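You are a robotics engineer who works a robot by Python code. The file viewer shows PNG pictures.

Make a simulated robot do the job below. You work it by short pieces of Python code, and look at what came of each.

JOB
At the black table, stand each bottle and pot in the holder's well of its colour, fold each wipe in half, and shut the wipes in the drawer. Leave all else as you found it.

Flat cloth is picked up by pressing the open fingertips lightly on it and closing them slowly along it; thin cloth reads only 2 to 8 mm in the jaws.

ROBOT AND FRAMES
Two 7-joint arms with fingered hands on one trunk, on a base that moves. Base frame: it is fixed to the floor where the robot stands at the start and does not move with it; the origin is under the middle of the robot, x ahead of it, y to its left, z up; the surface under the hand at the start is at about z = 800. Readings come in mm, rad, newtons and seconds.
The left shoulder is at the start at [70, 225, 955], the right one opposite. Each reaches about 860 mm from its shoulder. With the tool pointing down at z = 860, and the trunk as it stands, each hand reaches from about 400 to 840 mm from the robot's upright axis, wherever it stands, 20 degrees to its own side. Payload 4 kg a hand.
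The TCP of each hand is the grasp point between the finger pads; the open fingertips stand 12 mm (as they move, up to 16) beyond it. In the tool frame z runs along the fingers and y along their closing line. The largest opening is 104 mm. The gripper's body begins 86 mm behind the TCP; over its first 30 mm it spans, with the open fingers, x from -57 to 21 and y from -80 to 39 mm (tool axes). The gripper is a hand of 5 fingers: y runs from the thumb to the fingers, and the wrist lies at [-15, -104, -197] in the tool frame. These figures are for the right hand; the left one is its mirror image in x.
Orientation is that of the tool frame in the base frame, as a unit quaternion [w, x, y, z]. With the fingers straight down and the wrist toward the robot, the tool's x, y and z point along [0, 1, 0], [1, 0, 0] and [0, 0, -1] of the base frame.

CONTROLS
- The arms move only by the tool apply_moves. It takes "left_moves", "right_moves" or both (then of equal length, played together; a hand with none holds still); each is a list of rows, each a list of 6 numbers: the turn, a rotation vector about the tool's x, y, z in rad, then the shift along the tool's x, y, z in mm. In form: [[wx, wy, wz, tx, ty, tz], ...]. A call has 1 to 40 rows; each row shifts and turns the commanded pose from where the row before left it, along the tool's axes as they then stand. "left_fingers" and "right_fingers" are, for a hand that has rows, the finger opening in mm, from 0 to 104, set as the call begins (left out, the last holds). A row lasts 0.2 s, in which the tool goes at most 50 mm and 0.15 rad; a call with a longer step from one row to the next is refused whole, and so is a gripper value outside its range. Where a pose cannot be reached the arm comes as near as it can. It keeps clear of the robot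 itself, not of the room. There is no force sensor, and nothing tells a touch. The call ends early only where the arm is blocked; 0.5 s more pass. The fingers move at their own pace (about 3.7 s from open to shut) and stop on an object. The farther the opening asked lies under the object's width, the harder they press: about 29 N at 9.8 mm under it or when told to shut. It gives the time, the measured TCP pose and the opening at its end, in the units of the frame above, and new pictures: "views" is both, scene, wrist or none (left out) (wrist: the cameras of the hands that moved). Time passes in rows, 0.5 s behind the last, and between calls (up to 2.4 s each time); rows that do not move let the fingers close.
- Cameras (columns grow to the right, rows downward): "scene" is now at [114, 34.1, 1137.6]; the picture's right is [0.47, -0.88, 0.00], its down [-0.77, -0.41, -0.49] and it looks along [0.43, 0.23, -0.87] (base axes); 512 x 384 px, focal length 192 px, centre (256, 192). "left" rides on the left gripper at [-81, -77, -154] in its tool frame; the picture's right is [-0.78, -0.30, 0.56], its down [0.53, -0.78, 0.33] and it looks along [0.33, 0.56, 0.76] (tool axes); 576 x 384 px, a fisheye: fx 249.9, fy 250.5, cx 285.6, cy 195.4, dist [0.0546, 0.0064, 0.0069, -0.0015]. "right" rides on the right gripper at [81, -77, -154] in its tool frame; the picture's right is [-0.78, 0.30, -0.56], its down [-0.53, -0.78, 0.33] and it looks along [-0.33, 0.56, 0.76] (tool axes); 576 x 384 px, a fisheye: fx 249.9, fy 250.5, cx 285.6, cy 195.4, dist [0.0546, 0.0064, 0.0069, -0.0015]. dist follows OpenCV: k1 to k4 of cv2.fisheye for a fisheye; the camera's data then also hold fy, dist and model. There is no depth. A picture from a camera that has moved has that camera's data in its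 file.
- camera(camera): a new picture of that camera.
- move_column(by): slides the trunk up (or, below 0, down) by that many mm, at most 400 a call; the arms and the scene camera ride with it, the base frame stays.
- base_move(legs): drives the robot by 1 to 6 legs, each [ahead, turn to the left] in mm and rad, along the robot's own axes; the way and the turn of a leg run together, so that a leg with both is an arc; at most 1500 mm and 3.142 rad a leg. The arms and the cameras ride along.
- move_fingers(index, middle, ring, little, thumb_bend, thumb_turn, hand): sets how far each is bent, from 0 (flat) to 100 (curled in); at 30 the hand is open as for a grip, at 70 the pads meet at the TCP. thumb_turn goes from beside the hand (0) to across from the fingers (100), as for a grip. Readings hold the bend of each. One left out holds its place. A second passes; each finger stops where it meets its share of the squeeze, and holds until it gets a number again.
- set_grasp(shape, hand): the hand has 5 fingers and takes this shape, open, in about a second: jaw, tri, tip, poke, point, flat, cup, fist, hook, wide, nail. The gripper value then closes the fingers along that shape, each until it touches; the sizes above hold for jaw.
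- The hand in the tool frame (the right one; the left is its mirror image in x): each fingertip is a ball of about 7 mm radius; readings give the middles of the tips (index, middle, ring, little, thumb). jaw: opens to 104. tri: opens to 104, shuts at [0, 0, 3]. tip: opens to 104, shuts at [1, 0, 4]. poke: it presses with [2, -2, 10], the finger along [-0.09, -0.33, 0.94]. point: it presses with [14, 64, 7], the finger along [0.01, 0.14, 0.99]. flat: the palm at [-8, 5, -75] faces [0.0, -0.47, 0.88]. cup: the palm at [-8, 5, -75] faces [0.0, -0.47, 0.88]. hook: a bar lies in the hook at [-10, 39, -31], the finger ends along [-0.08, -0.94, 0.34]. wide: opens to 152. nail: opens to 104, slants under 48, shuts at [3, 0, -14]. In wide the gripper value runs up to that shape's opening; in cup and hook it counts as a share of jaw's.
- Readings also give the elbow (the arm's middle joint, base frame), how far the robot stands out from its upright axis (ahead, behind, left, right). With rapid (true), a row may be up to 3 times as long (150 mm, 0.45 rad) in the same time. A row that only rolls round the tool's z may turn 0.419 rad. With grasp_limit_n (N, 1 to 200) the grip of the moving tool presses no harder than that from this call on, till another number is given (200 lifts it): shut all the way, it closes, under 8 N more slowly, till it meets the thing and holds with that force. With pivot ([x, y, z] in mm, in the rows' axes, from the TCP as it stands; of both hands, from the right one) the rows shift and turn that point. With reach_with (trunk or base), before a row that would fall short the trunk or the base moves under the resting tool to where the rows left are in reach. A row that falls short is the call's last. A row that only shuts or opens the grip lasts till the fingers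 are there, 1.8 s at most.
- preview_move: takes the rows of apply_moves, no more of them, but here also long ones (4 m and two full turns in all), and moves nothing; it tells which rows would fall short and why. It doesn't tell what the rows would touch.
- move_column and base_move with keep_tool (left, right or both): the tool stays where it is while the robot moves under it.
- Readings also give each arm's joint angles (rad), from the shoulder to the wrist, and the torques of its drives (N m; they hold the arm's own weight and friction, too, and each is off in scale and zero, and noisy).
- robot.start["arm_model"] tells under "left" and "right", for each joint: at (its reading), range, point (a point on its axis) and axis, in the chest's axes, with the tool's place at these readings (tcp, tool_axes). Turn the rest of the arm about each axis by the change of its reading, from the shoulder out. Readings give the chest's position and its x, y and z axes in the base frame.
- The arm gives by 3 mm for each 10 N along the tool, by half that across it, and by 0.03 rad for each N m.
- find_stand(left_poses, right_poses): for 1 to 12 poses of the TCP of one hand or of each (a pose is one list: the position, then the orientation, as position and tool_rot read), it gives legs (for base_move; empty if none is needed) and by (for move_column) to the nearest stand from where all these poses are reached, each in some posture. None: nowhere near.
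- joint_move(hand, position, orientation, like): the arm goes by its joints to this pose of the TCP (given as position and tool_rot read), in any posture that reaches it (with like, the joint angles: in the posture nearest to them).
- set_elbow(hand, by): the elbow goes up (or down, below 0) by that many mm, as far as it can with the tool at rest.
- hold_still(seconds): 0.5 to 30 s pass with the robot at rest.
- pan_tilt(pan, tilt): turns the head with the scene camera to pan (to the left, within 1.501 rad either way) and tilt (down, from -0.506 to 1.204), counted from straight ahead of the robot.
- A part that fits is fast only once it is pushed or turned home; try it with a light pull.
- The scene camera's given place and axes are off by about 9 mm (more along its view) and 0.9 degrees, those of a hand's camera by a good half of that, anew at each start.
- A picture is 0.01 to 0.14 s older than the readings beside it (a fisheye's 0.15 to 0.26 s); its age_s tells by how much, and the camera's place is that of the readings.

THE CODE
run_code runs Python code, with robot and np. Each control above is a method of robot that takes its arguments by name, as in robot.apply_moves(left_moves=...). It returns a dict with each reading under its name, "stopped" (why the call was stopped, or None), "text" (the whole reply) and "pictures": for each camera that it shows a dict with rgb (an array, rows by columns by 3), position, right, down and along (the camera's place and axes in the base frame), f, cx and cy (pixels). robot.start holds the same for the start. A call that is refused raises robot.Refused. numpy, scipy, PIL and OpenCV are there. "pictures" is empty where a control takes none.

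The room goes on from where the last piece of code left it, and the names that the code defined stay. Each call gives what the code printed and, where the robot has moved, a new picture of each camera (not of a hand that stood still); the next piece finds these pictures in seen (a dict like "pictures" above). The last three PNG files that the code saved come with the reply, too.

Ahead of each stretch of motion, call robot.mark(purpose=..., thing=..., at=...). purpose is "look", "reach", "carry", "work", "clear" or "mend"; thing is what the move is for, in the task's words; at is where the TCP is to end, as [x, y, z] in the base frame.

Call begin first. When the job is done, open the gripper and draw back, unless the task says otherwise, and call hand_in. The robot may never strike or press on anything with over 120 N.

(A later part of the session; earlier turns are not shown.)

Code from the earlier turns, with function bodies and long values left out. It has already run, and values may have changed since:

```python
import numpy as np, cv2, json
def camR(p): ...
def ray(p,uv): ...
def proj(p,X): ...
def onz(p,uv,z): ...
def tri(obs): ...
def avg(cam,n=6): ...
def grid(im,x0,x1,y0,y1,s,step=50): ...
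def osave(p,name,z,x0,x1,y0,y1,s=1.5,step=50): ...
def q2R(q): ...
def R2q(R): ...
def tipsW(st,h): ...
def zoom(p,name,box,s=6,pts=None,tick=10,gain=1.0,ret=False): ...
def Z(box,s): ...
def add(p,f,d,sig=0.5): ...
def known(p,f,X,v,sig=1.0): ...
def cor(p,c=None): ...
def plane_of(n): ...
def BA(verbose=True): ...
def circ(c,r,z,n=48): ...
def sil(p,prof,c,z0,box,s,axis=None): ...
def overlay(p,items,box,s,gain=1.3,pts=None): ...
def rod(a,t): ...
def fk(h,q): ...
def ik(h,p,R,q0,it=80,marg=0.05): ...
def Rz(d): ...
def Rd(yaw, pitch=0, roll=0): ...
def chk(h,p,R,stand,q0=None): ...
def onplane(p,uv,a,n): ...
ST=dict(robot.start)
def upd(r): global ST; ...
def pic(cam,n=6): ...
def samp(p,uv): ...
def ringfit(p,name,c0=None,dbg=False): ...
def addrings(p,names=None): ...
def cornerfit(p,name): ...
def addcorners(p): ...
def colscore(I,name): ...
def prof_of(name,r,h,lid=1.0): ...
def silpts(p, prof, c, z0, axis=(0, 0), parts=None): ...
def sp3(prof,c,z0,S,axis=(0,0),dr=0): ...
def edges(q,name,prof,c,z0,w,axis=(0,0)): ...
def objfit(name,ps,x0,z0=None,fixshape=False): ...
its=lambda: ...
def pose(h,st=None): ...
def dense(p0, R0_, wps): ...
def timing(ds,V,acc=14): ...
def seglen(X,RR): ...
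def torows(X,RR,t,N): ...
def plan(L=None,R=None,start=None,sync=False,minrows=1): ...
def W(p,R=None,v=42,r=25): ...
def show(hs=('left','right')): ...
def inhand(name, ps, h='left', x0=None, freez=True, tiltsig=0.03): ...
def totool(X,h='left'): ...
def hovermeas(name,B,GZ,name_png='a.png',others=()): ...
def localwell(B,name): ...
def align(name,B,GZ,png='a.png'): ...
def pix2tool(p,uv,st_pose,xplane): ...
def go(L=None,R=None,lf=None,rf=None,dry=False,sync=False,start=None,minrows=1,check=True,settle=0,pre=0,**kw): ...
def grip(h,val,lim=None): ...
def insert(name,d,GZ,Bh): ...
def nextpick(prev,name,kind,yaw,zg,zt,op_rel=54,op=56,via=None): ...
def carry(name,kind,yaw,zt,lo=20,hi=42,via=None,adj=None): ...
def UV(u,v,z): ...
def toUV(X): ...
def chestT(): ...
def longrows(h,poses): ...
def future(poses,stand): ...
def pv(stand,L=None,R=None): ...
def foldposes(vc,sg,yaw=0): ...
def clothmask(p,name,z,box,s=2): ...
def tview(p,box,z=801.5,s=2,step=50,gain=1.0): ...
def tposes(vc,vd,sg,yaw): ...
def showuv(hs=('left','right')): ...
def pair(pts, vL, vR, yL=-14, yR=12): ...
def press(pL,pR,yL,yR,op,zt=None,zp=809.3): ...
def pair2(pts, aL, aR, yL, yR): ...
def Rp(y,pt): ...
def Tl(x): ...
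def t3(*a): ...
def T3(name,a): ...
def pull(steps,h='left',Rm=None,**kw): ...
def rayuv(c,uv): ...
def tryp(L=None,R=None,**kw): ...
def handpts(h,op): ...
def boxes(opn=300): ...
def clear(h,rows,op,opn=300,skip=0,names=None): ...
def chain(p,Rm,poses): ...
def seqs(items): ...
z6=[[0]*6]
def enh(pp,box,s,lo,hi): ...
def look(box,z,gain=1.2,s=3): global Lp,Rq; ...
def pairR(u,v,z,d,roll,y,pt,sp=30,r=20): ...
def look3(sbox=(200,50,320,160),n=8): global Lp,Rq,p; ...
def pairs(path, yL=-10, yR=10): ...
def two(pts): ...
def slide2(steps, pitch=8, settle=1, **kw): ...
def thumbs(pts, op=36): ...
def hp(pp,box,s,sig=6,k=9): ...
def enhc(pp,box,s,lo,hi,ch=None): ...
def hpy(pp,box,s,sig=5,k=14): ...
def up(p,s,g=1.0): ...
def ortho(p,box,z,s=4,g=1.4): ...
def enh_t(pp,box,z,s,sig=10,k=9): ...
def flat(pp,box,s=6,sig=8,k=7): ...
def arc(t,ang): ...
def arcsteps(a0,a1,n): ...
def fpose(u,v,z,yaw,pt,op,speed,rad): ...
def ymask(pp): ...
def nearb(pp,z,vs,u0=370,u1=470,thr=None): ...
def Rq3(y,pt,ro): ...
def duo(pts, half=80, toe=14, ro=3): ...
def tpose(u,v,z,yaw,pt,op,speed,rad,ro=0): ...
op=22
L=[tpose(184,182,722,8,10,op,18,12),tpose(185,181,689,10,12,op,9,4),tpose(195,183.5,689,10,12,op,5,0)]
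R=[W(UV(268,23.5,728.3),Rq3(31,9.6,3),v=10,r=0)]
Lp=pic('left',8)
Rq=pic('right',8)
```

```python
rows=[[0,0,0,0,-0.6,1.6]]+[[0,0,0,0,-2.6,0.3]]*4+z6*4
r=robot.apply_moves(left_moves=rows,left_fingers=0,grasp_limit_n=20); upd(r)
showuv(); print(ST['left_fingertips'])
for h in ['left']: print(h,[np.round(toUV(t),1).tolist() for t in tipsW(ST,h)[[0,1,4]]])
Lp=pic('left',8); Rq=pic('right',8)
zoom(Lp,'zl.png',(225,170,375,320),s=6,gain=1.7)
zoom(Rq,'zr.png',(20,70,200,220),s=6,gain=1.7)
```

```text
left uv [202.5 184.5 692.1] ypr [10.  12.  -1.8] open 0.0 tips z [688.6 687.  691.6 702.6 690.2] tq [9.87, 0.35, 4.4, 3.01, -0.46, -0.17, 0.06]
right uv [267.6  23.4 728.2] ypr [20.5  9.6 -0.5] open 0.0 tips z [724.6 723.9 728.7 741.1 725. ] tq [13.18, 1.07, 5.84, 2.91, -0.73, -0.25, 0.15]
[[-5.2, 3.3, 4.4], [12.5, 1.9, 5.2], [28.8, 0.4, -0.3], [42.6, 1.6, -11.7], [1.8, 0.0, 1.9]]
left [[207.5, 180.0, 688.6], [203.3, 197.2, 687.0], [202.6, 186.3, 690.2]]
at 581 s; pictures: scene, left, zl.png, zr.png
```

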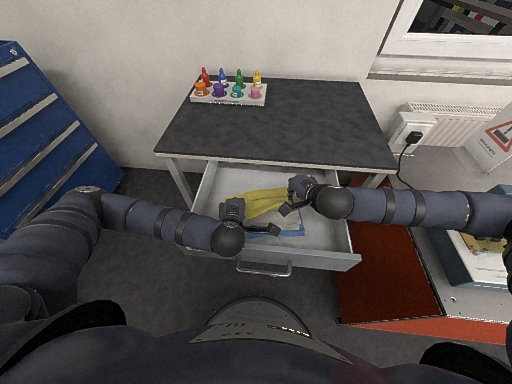

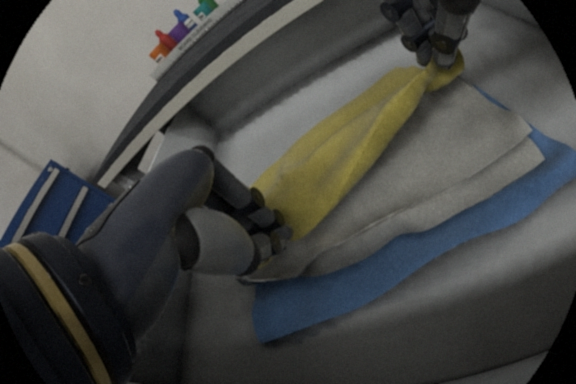

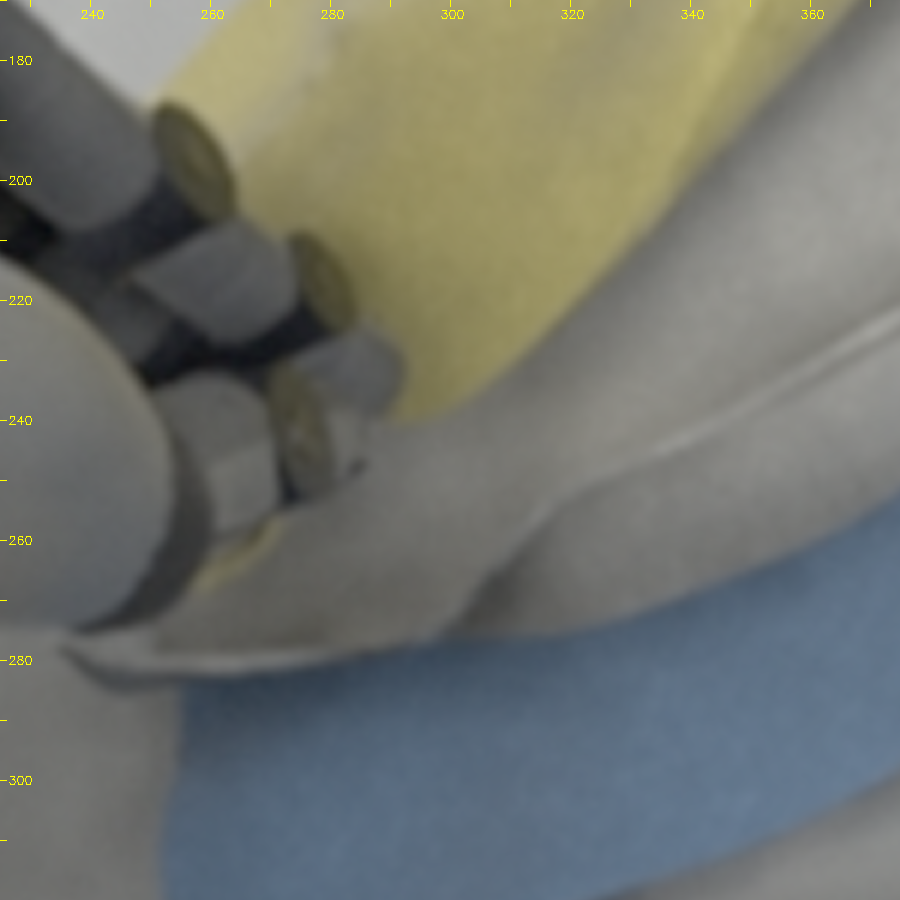

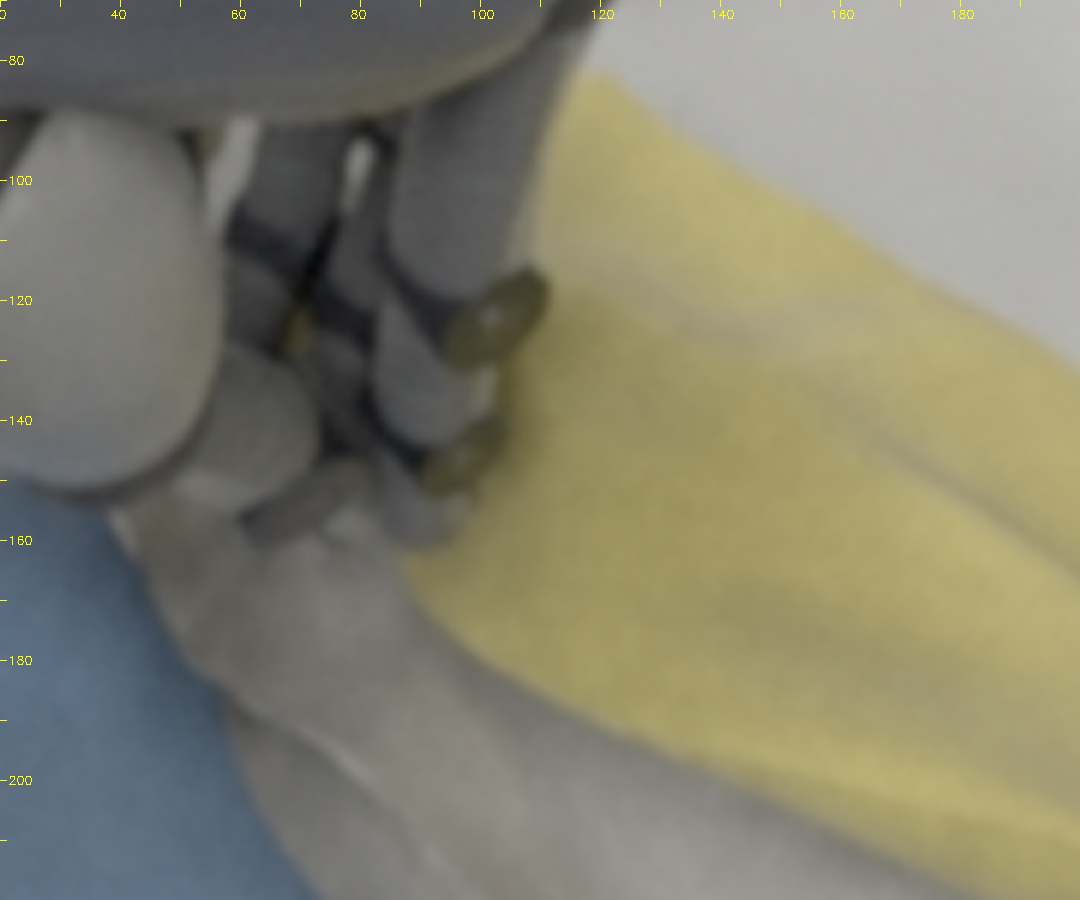

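```python
L=[W(UV(204,186,712),Rq3(10,10,0),v=10,r=6),W(UV(212,196,748),Rq3(10,5,0),v=10,r=0)]
R=[W(UV(270,27,750),Rq3(22,9,2),v=12,r=6),W(UV(282,48,818),Rq3(28,6,0),v=14,r=0)]
print(tryp(L,R,sync=True))
robot.mark(purpose="mend",thing="yellow wipe",at=list(map(float,UV(282,48,818))))
r=go(L,R,sync=True,settle=1,lf=32)
showuv(); print(ST['right_fingertips'])
look((130,380,-30,300),690,gain=1.4)
p=pic('scene',8); zoom(p,'s.png',(205,140,320,250),s=9,gain=1.1)
```

```text
(10, 'every row is in reach')
left [184.4 223.  746.3] yaw/pitch/roll [17.4  5.  -1.2] open 31.5 elbow [28.0, 513.0, 925.0] q [1.08, 0.65, -1.55, 2.31, 0.37, -1.76, 1.73]
right [273.3  84.  818.4] yaw/pitch/roll [35.8  5.  -2.7] open 0.0 elbow [161.0, -300.0, 1036.0] q [1.52, 0.67, -1.67, 2.12, -2.35, 1.14, -2.02]
t 583.5 base [-229.5, 71.3, 0.132] chest z 1053.4
left uv [211.9 197.  746.3] ypr [ 9.9  5.  -1.2] open 31.5 tips z [745.2 743.7 747.9 760.2 741.8] tq [12.71, 0.37, 5.64, 2.91, -0.94, -0.13, 0.09]
right uv [281.9  47.6 818.4] ypr [28.3  5.  -2.7] open 0.0 tips z [814.2 814.2 819.9 832.8 815.7] tq [14.7, 0.47, 6.06, 1.72, -0.77, -0.42, 0.18]
[[5.3, 4.7, 4.4], [-10.6, 3.5, 5.0], [-28.2, 0.0, -0.2], [-42.8, 2.1, -12.3], [-0.6, -5.5, 2.3]]
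at 584 s; pictures: scene, right, left, t.png, lr.png, s.png
```

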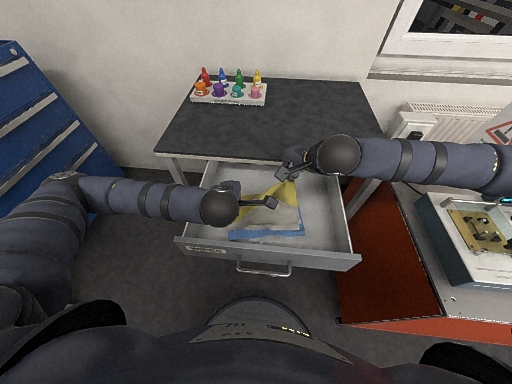

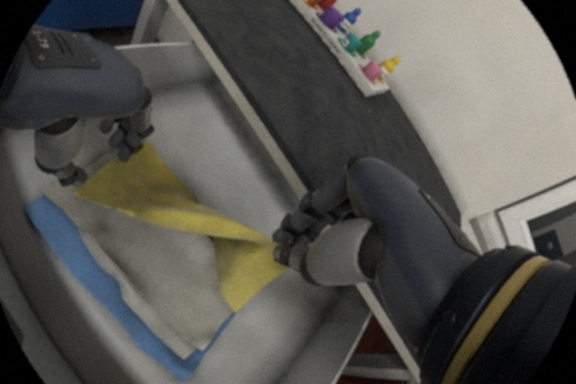

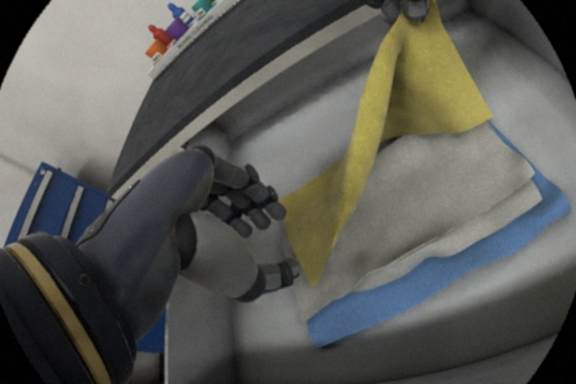

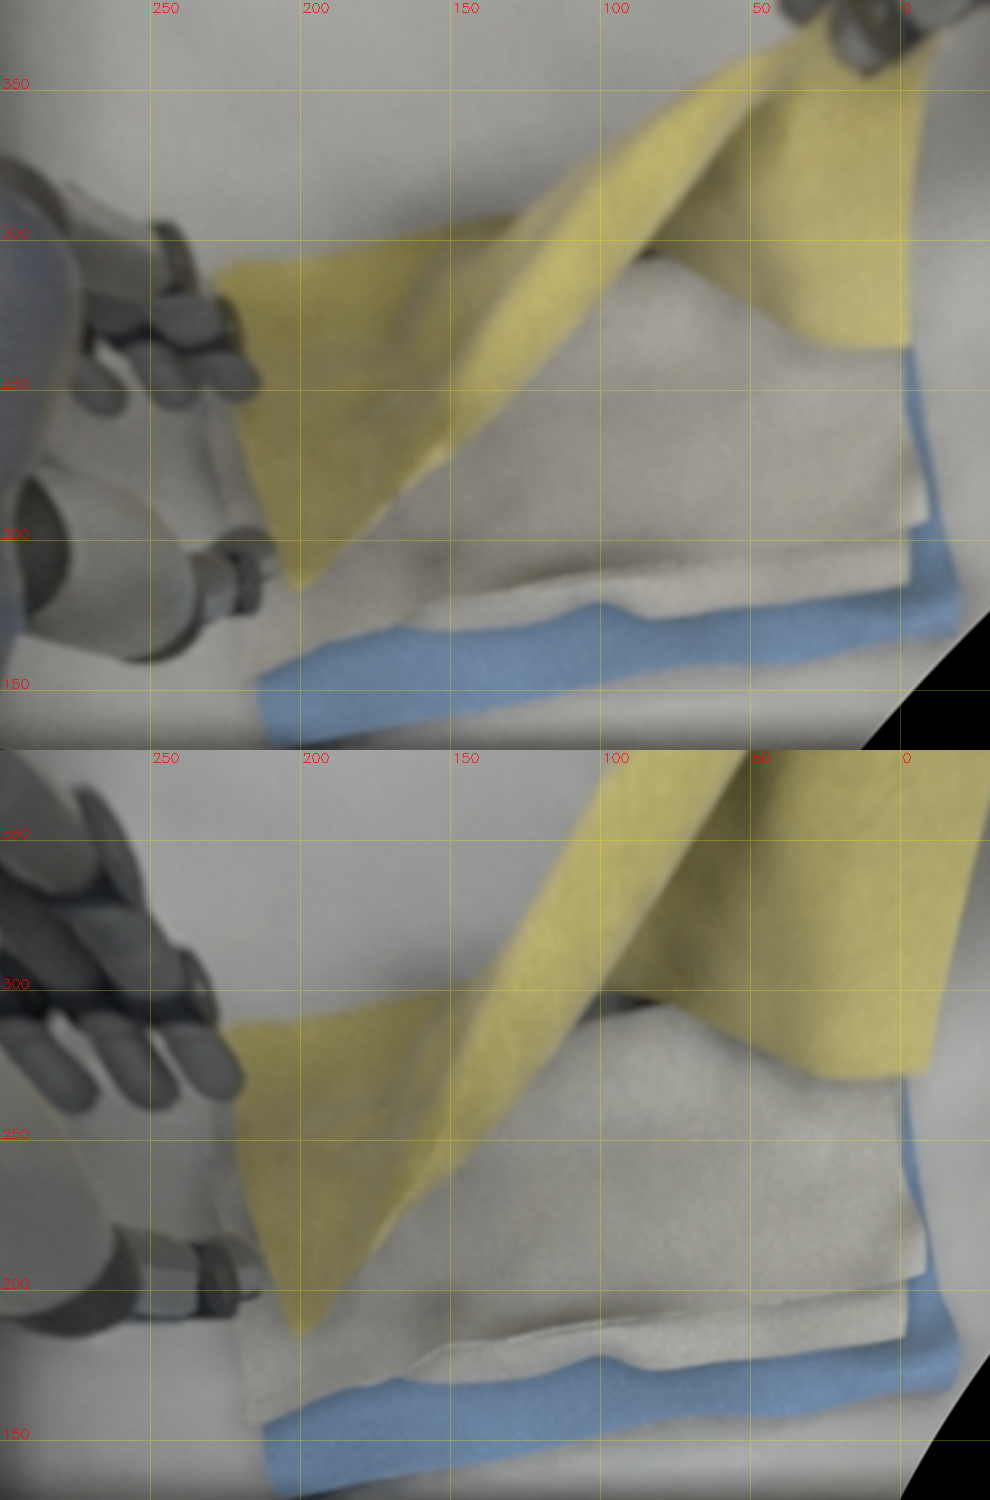

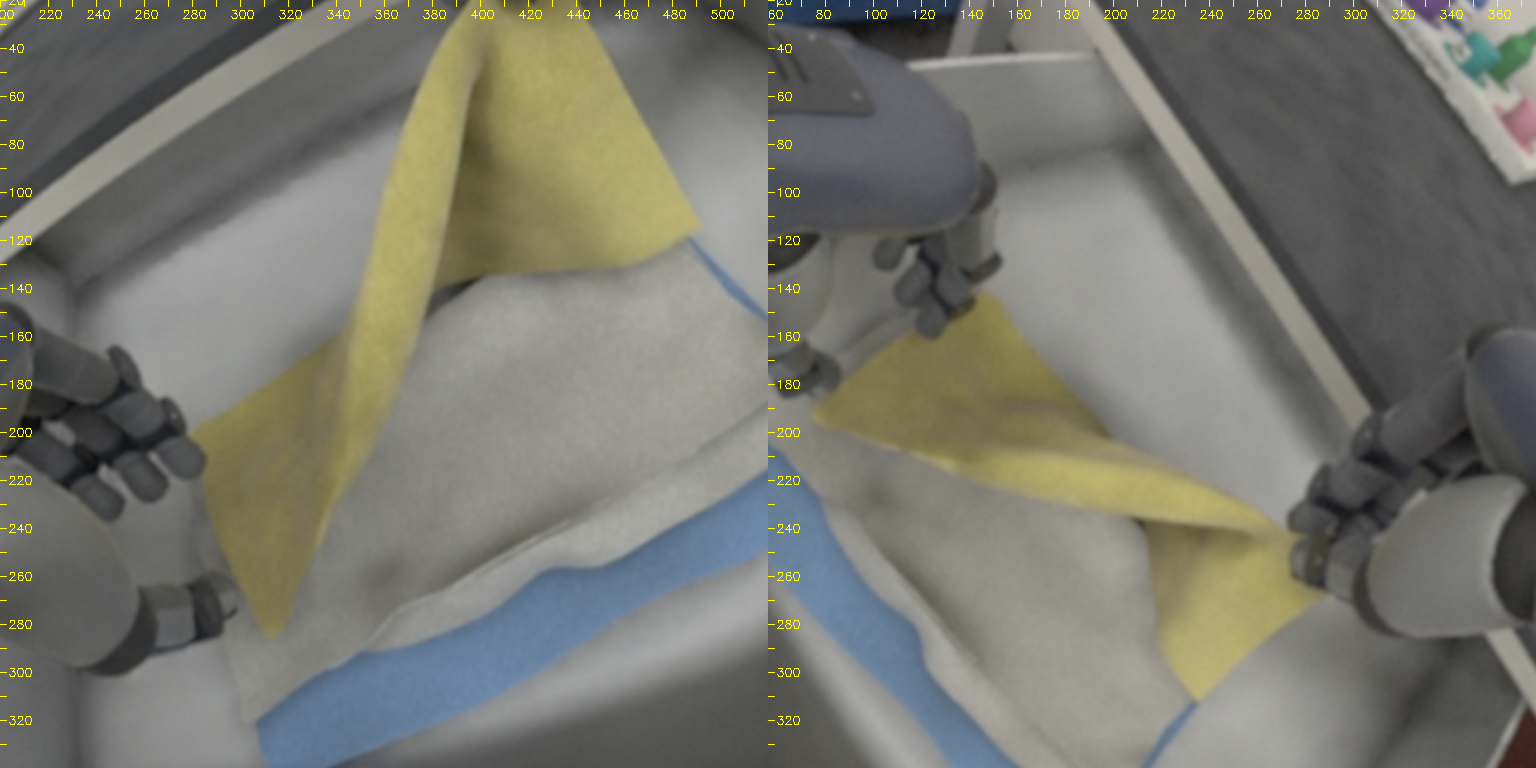

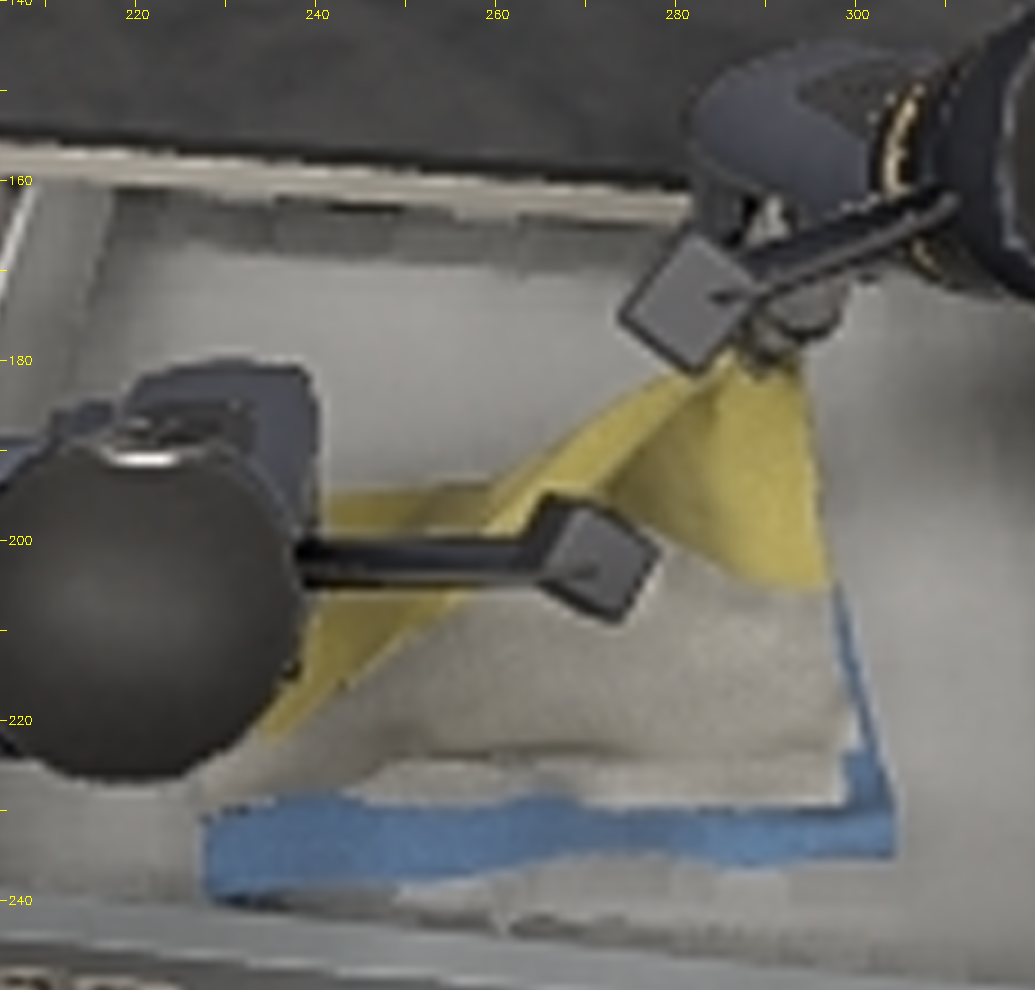

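```python
Lp=pic('left',8); Rq=pic('right',8); cl,cr,cs=cor(Lp),cor(Rq),cor(p)
T3('tip',[(cl,(313,286.5)),(cr,(74,193.5)),(cs,(235,222.5))])
vs2=[195,190,185,180,175,170,165,160,150]
for z in (686,693,700,707,714,721):
    print(z)
    for nme,pp in (('L',Lp),('R',Rq),('S',p)): print('  ',nme,nearb(pp,z,vs2,165,260))
zoom(Lp,'zl.png',(260,170,400,310),s=7,gain=1.6)
zoom(Rq,'zr.png',(50,130,220,250),s=6,gain=1.6)
print([toUV(q['position']).round() for q in (cl,cr,cs)])
```

```text
tip [183.4 200.2 691.2] [[-0.0, 0.0], [-0.0, 0.5], [-0.1, -0.1]]
686
   L [190.5 199.  205.  210.  215.5 222.  228.5 233.5 242. ]
   R [188.  194.  199.  203.  207.5 213.5 217.5 221.5 229.5]
   S [188.  194.5 202.  208.  211.5 216.5 222.  228.  237. ]
693
   L [185.5 191.5 199.5 204.5 210.  216.  222.5 228.  237. ]
   R [185.  190.  196.  200.  204.  209.5 215.  218.5 226.5]
   S [183.5 189.5 197.  203.  207.  211.5 217.5 223.  232.5]
700
   L [182.  185.  193.  199.5 204.5 210.  216.5 223.  232. ]
   R [182.5 186.  192.  197.  201.  205.5 212.  215.5 223. ]
   S [179.  184.  192.  198.  202.5 207.  212.5 218.  228. ]
707
   L [182.  181.  185.5 194.  199.5 205.  210.5 217.  227. ]
   R [182.  183.5 188.  194.  198.  202.5 207.5 212.5 220. ]
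   S [175.  179.  186.5 193.  198.5 202.  208.  213.5 223.5]
714
   L [191.5 178.5 180.5 186.5 194.  199.5 204.5 211.  222. ]
   R [185.5 181.5 184.5 190.5 195.5 199.5 204.  210.  217.5]
   S [171.  174.5 182.  188.5 194.  197.5 203.  208.5 218.5]
721
   L [200.5 185.5 177.  180.  188.  194.5 199.5 205.  216.5]
   R [195.  181.  181.5 186.  192.5 196.5 200.5 206.  214.5]
   S [167.  170.  176.  183.5 189.5 193.  198.5 203.5 214.5]
[array([136., 100., 893.]), array([161.,  86., 966.]), array([ -95.,  108., 1245.])]
at 584 s; pictures: zl.png, zr.png
```

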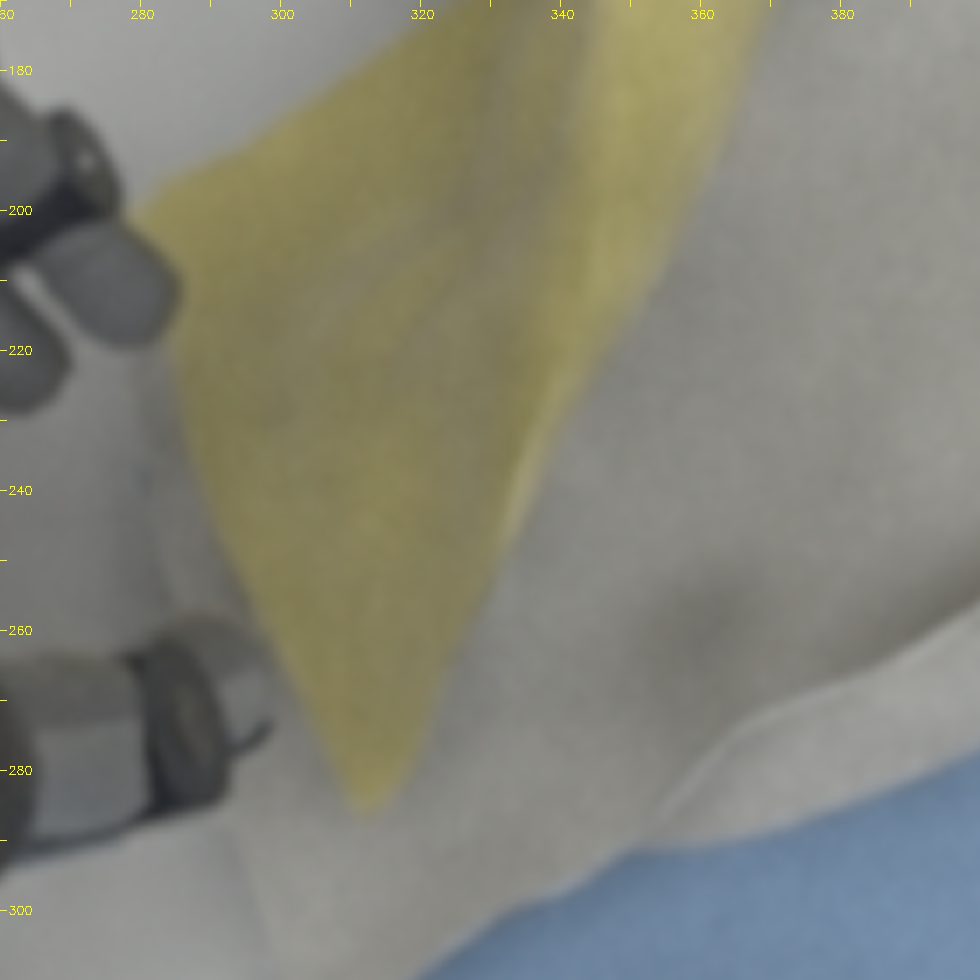

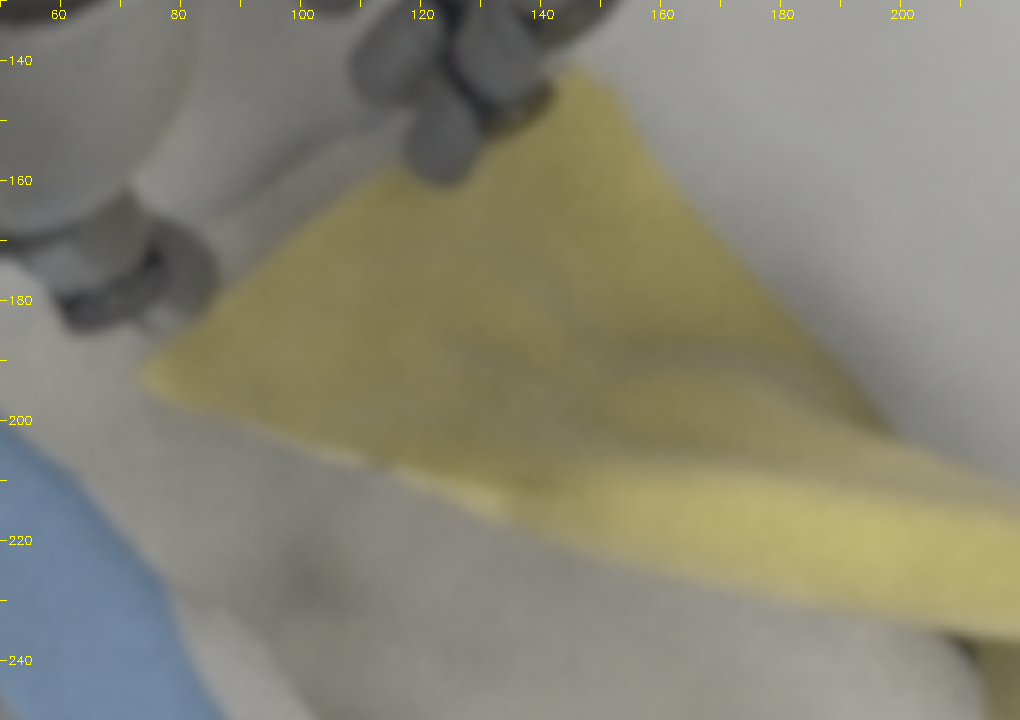

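```python
op=30
L=[fpose(218,193,722,22,1,op,14,8),fpose(218,191,692.5,25,0.5,op,8,0)]
print(toUV(L[-1]['p']), tryp(L,None,sync=True))
robot.mark(purpose="mend",thing="yellow wipe",at=list(map(float,L[-1]['p'])))
r=go(L,None,sync=True,settle=1,lf=op)
showuv()
for h in ['left']: print(h,[np.round(toUV(t),1).tolist() for t in tipsW(ST,h)[[0,1,4]]])
Lp=pic('left',8); Rq=pic('right',8)
zoom(Lp,'zl.png',(225,160,375,310),s=6,gain=1.7)
zoom(Rq,'zr.png',(40,110,220,260),s=6,gain=1.7)
```

```text
[198.6 179.2 696. ] (10, 'every row is in reach')
left [173.2 204.  695.7] yaw/pitch/roll [32.8  0.6 -0.1] open 30.1 elbow [38.0, 468.0, 883.0] q [0.96, 0.49, -1.55, 2.15, 0.37, -1.92, 1.94]
t 586.6 base [-229.5, 71.3, 0.132] chest z 1054.2
left uv [198.3 179.6 695.7] ypr [25.3  0.6 -0.1] open 30.1 tips z [692.4 692.  695.9 708.1 692.6] tq [12.85, 0.51, 5.57, 2.8, -0.56, -0.3, -0.01]
right uv [281.7  47.6 817.9] ypr [28.3  5.  -2.7] open 0.0 tips z [813.7 813.7 819.4 832.3 815.2] tq [14.88, -0.2, 6.29, 1.13, -0.78, -0.29, 0.14]
left [[221.1, 183.4, 692.4], [214.1, 199.1, 692.0], [177.5, 169.7, 692.6]]
at 587 s; pictures: scene, left, zl.png, zr.png
```

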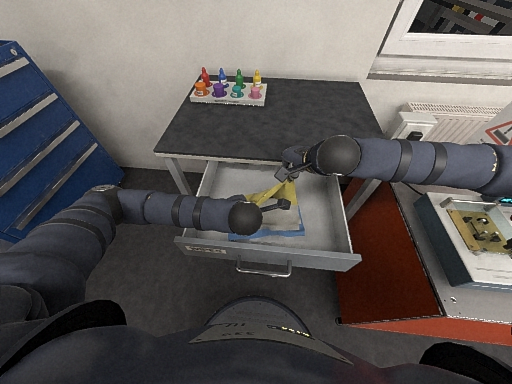

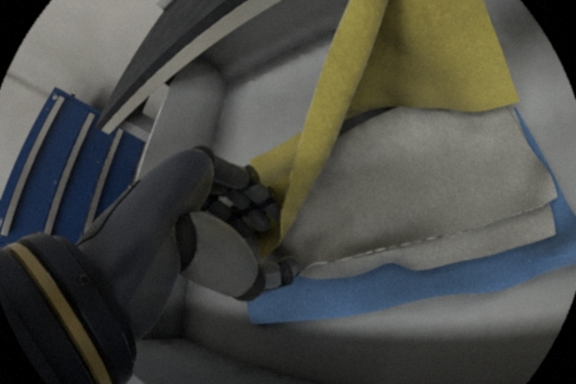

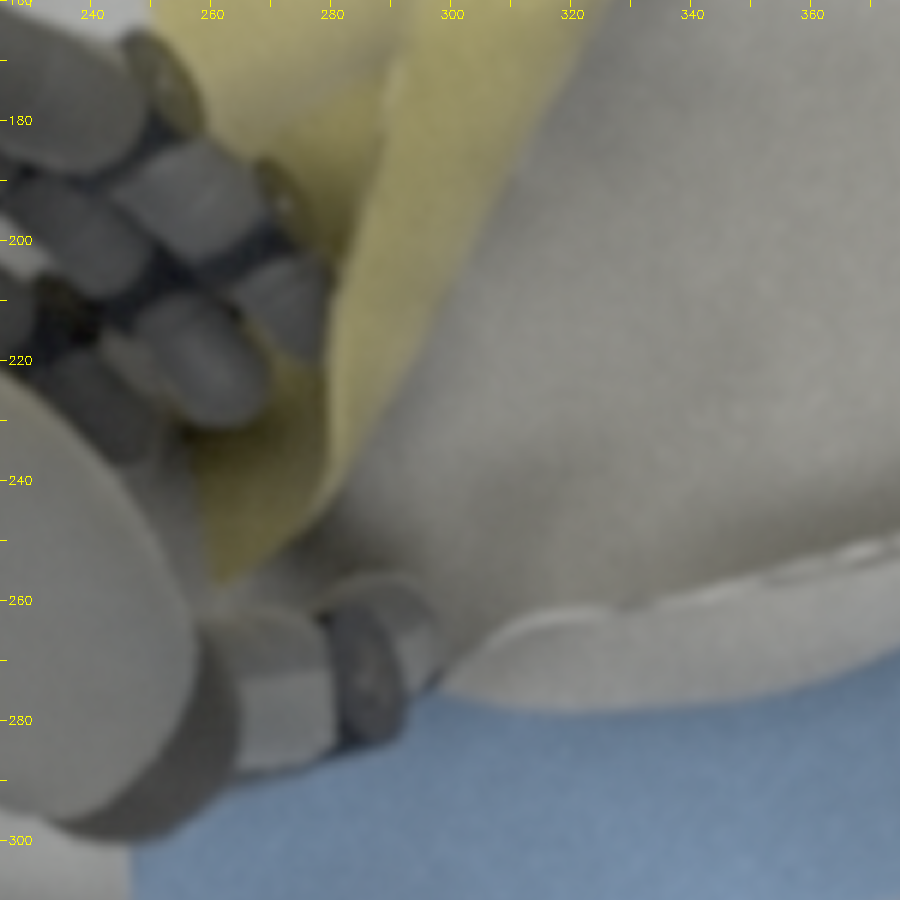

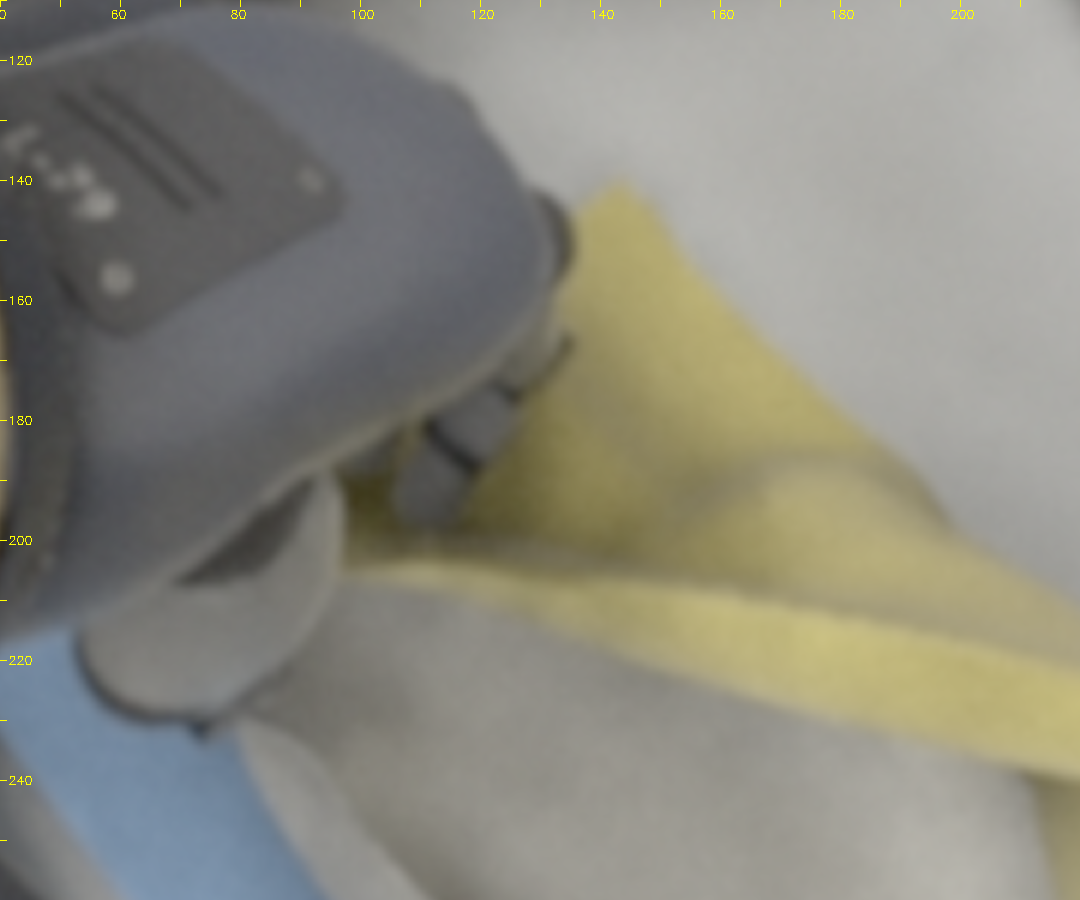

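```python
rows=[[0.02,0,0,-1.5,2.2,-1.2]]*2+[[0,0,0,-0.3,2.2,0]]*4+z6*3
r=robot.apply_moves(left_moves=rows,left_fingers=0,grasp_limit_n=20); upd(r)
showuv(); print(ST['left_fingertips'])
for h in ['left']: print(h,[np.round(toUV(t),1).tolist() for t in tipsW(ST,h)[[0,1,4]]])
Lp=pic('left',8); Rq=pic('right',8)
zoom(Lp,'zl.png',(225,160,375,310),s=6,gain=1.7)
```

```text
left uv [212.4 180.9 698.2] ypr [25.2 -1.8 -0.1] open 0.0 tips z [693.5 692.5 698.4 709.9 694.2] tq [12.87, 0.27, 5.41, 3.04, -0.61, -0.37, 0.03]
right uv [281.6  47.7 817.7] ypr [28.3  5.  -2.7] open 0.0 tips z [813.5 813.5 819.2 832.1 815. ] tq [15.19, 0.01, 6.28, 0.92, -0.85, -0.25, 0.13]
[[-7.6, 2.0, 4.6], [11.2, 1.9, 5.6], [27.5, -0.6, -0.2], [42.3, 2.0, -11.8], [-0.5, -9.2, 4.3]]
left [[217.4, 174.8, 693.5], [209.2, 191.8, 692.5], [204.2, 176.5, 694.2]]
at 589 s; pictures: scene, left, zl.png
```

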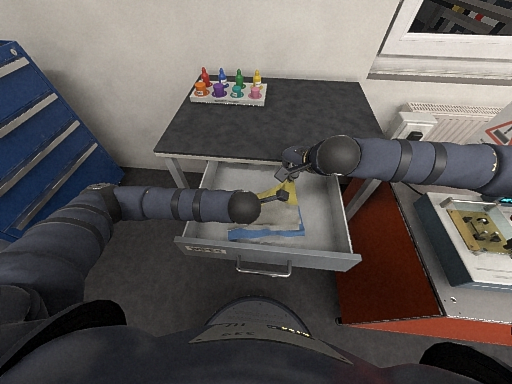

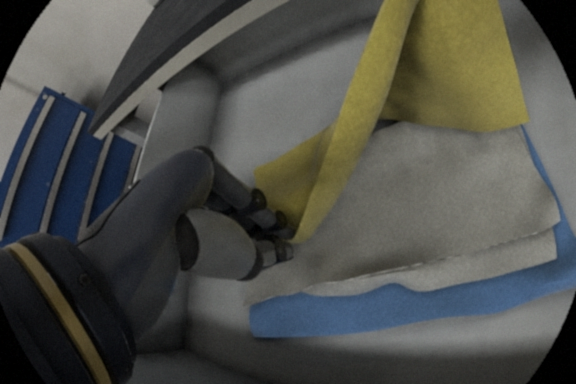

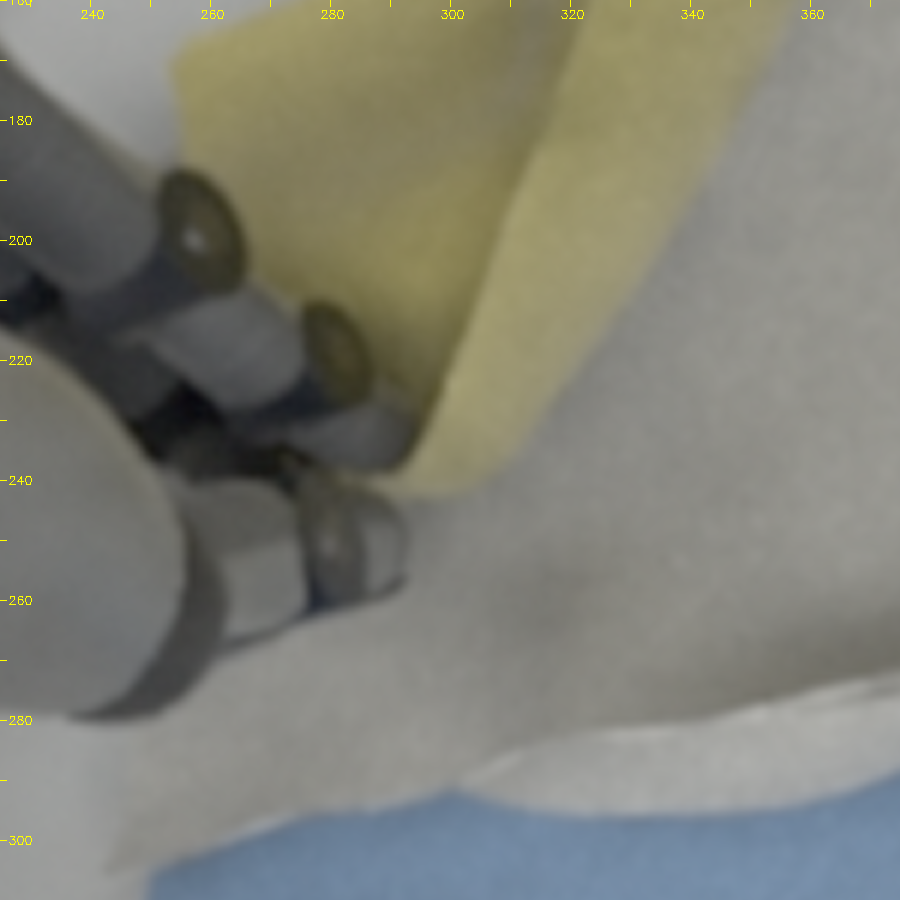

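```python
def park(cv,s,u0=428,pts_=[(132,935,26),(112,905,24),(60,862,17),(25,836,13),(0,824,10)]):
    c,sn=np.cos(np.radians(s)),np.sin(np.radians(s))
    sp=[26,15,16,14,11]; rad=[12,14,18,12,0]
    return [(u0+d*c,cv+d*sn,z,s,pt,sp[i],rad[i]) for i,(d,z,pt) in enumerate(pts_)]
for cv,s in [(-110,0),(-110,-5),(-125,-5),(-125,0)]:
    Q=duo([(275,130,835,8,8,24,20),(310,85,925,4,12,36,30),(420,-20,948,s/2,18,40,40)]+park(cv,s),half=93,toe=10,ro=0)
    Q['L']=[W(UV(226,203,748),Rp(14,2),v=18,r=20)]+Q['L']; Q['R']=[W(UV(283,46,821),Rp(25,5),v=18,r=2)]+Q['R']
    print(cv,s,tryp(**Q,sync=True))
```

```text
-110 0 (35, 'every row is in reach')
-110 -5 (35, 'every row is in reach')
-125 -5 (36, 'every row is in reach')
-125 0 (35, 'every row is in reach')
at 589 s; pictures: scene
```

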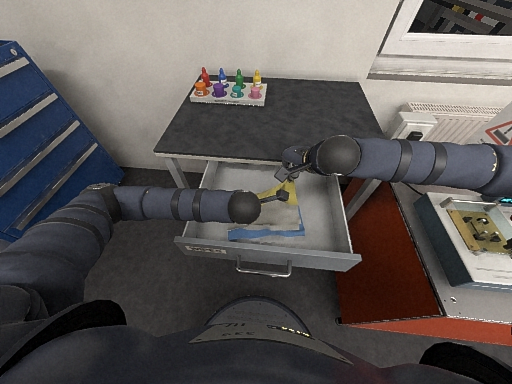

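```python
p=pic('scene',8); zoom(p,'s.png',(330,60,512,384),s=4,gain=1.1)
cs=cor(p)
for n,q in [('dev corner',(414,198)),('dev top',(428,193)),('plate',(445,210)),('dev near',(470,283)),('red top near-left',(445,305)),('red top far-left',(398,205)),('sign',(475,135)),('sign2',(512,105))]:
    print(n,[toUV(onz(cs,np.array(q,float),z))[:2].round(0).tolist() for z in (750,800,850,900,950,1000)])
print(toUV(ST['right_elbow']))
```

```text
dev corner [[296.0, -358.0], [257.0, -311.0], [218.0, -264.0], [178.0, -217.0], [139.0, -170.0], [99.0, -123.0]]
dev top [[322.0, -411.0], [280.0, -359.0], [238.0, -307.0], [196.0, -254.0], [154.0, -202.0], [112.0, -150.0]]
plate [[260.0, -435.0], [224.0, -380.0], [189.0, -326.0], [153.0, -271.0], [117.0, -216.0], [81.0, -161.0]]
dev near [[52.0, -396.0], [37.0, -345.0], [22.0, -294.0], [8.0, -244.0], [-7.0, -193.0], [-22.0, -142.0]]
red top near-left [[-2.0, -314.0], [-12.0, -271.0], [-21.0, -229.0], [-30.0, -186.0], [-40.0, -144.0], [-49.0, -101.0]]
red top far-left [[264.0, -299.0], [228.0, -258.0], [192.0, -217.0], [156.0, -176.0], [119.0, -135.0], [83.0, -94.0]]
sign [[655.0, -737.0], [580.0, -651.0], [504.0, -566.0], [428.0, -481.0], [353.0, -396.0], [277.0, -311.0]]
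sign2 [[924.0, -1055.0], [821.0, -938.0], [719.0, -821.0], [616.0, -703.0], [513.0, -586.0], [411.0, -469.0]]
[ 120.5 -318.4 1036. ]
at 589 s; pictures: s.png
```

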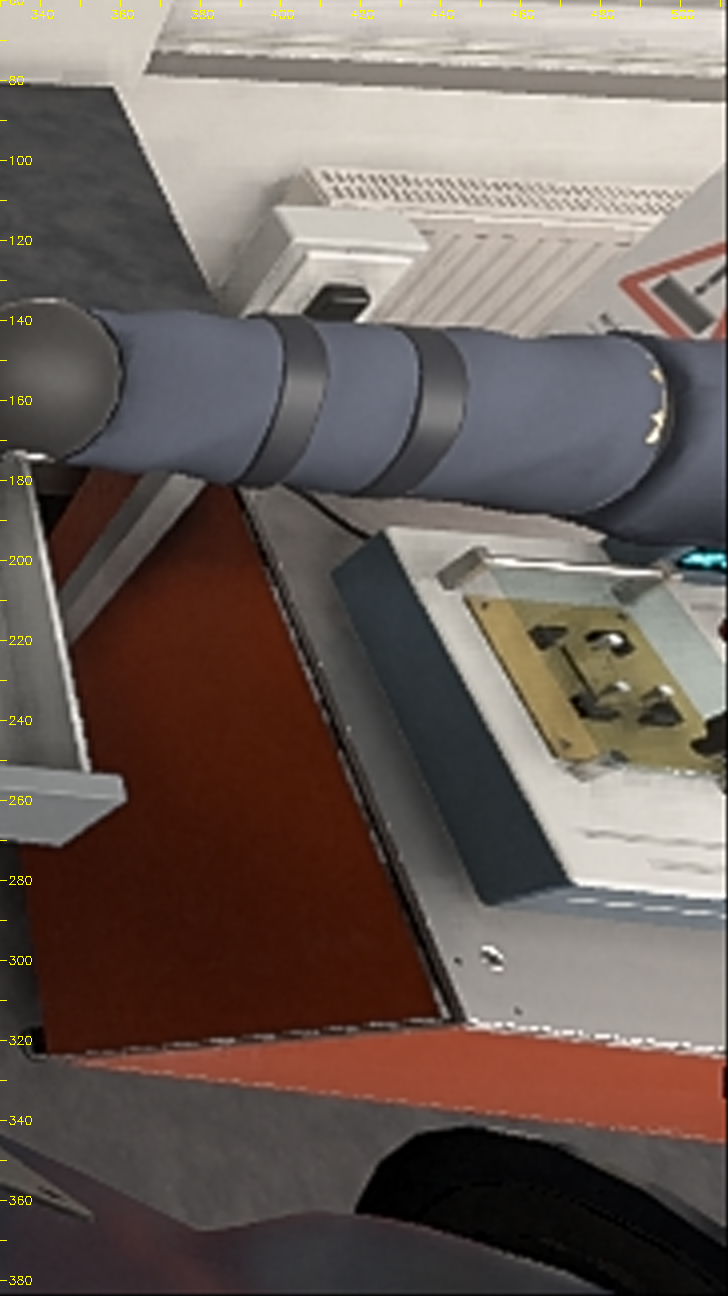

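```python
fl=toUV(onz(cs,np.array((340.,323)),0)); print(fl,[ (z,toUV(onz(cs,np.array((445.,317)),z))[:2].round().tolist()) for z in (500,600,700,800)])
Q=duo([(275,130,835,8,8,24,20),(310,85,925,4,12,36,30),(420,-20,950,0,18,40,40),(500,-90,950,-3,22,34,0)],half=93,toe=10,ro=0)
Q['L']=[W(UV(226,203,748),Rp(14,2),v=18,r=20)]+Q['L']; Q['R']=[W(UV(283,46,821),Rp(25,5),v=18,r=2)]+Q['R']
robot.mark(purpose="mend",thing="yellow wipe",at=list(map(float,UV(420,-208,824))))
r=go(**Q,sync=True,settle=0)
showuv(); print(ST['left_fingertips'], ST['right_fingertips']); print(toUV(ST['right_elbow']))
look3((200,70,400,260),6)
```

```text
[  -6.9 -345.3    0. ] [(500, [9.0, -510.0]), (600, [-5.0, -427.0]), (700, [-19.0, -344.0]), (800, [-33.0, -262.0])]
left [500.3  69.1 950. ] yaw/pitch/roll [-6.5 21.4  5.1] open 0.0 elbow [141.0, 325.0, 1047.0] q [1.54, 0.01, -1.37, 1.12, 0.6, -1.15, 0.96]
right [ 515.2 -116.6  949.4] yaw/pitch/roll [15.2 21.8 -2.8] open 0.0 elbow [116.0, -366.0, 1067.0] q [1.62, 0.92, -1.52, 1.55, -2.2, 0.82, -2.4]
t 593.7 base [-229.5, 71.3, 0.132] chest z 1054.1
left uv [505.    3.2 950. ] ypr [-14.   21.4   5.1] open 0.0 tips z [945.8 946.8 952.2 965.2 943.5] tq [19.79, -0.02, 6.4, 0.57, -1.02, 0.68, 0.05]
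right uv [ 495.6 -182.8  949.4] ypr [ 7.7 21.8 -2.8] open 0.0 tips z [946.8 946.5 950.9 963.5 945.2] tq [16.4, -0.28, 6.86, 0.51, -0.57, -0.68, 0.21]
[[-7.6, 2.0, 4.6], [11.1, 2.3, 5.3], [27.5, -0.6, -0.2], [42.3, 2.0, -11.8], [1.2, -8.1, 3.9]] [[5.3, 4.7, 4.4], [-10.6, 3.5, 5.0], [-28.2, 0.0, -0.2], [-42.8, 2.1, -12.3], [-0.6, -5.5, 2.3]]
[  67.2 -378.  1067. ]
at 595 s; pictures: scene, right, left, lr.png, s.png
```

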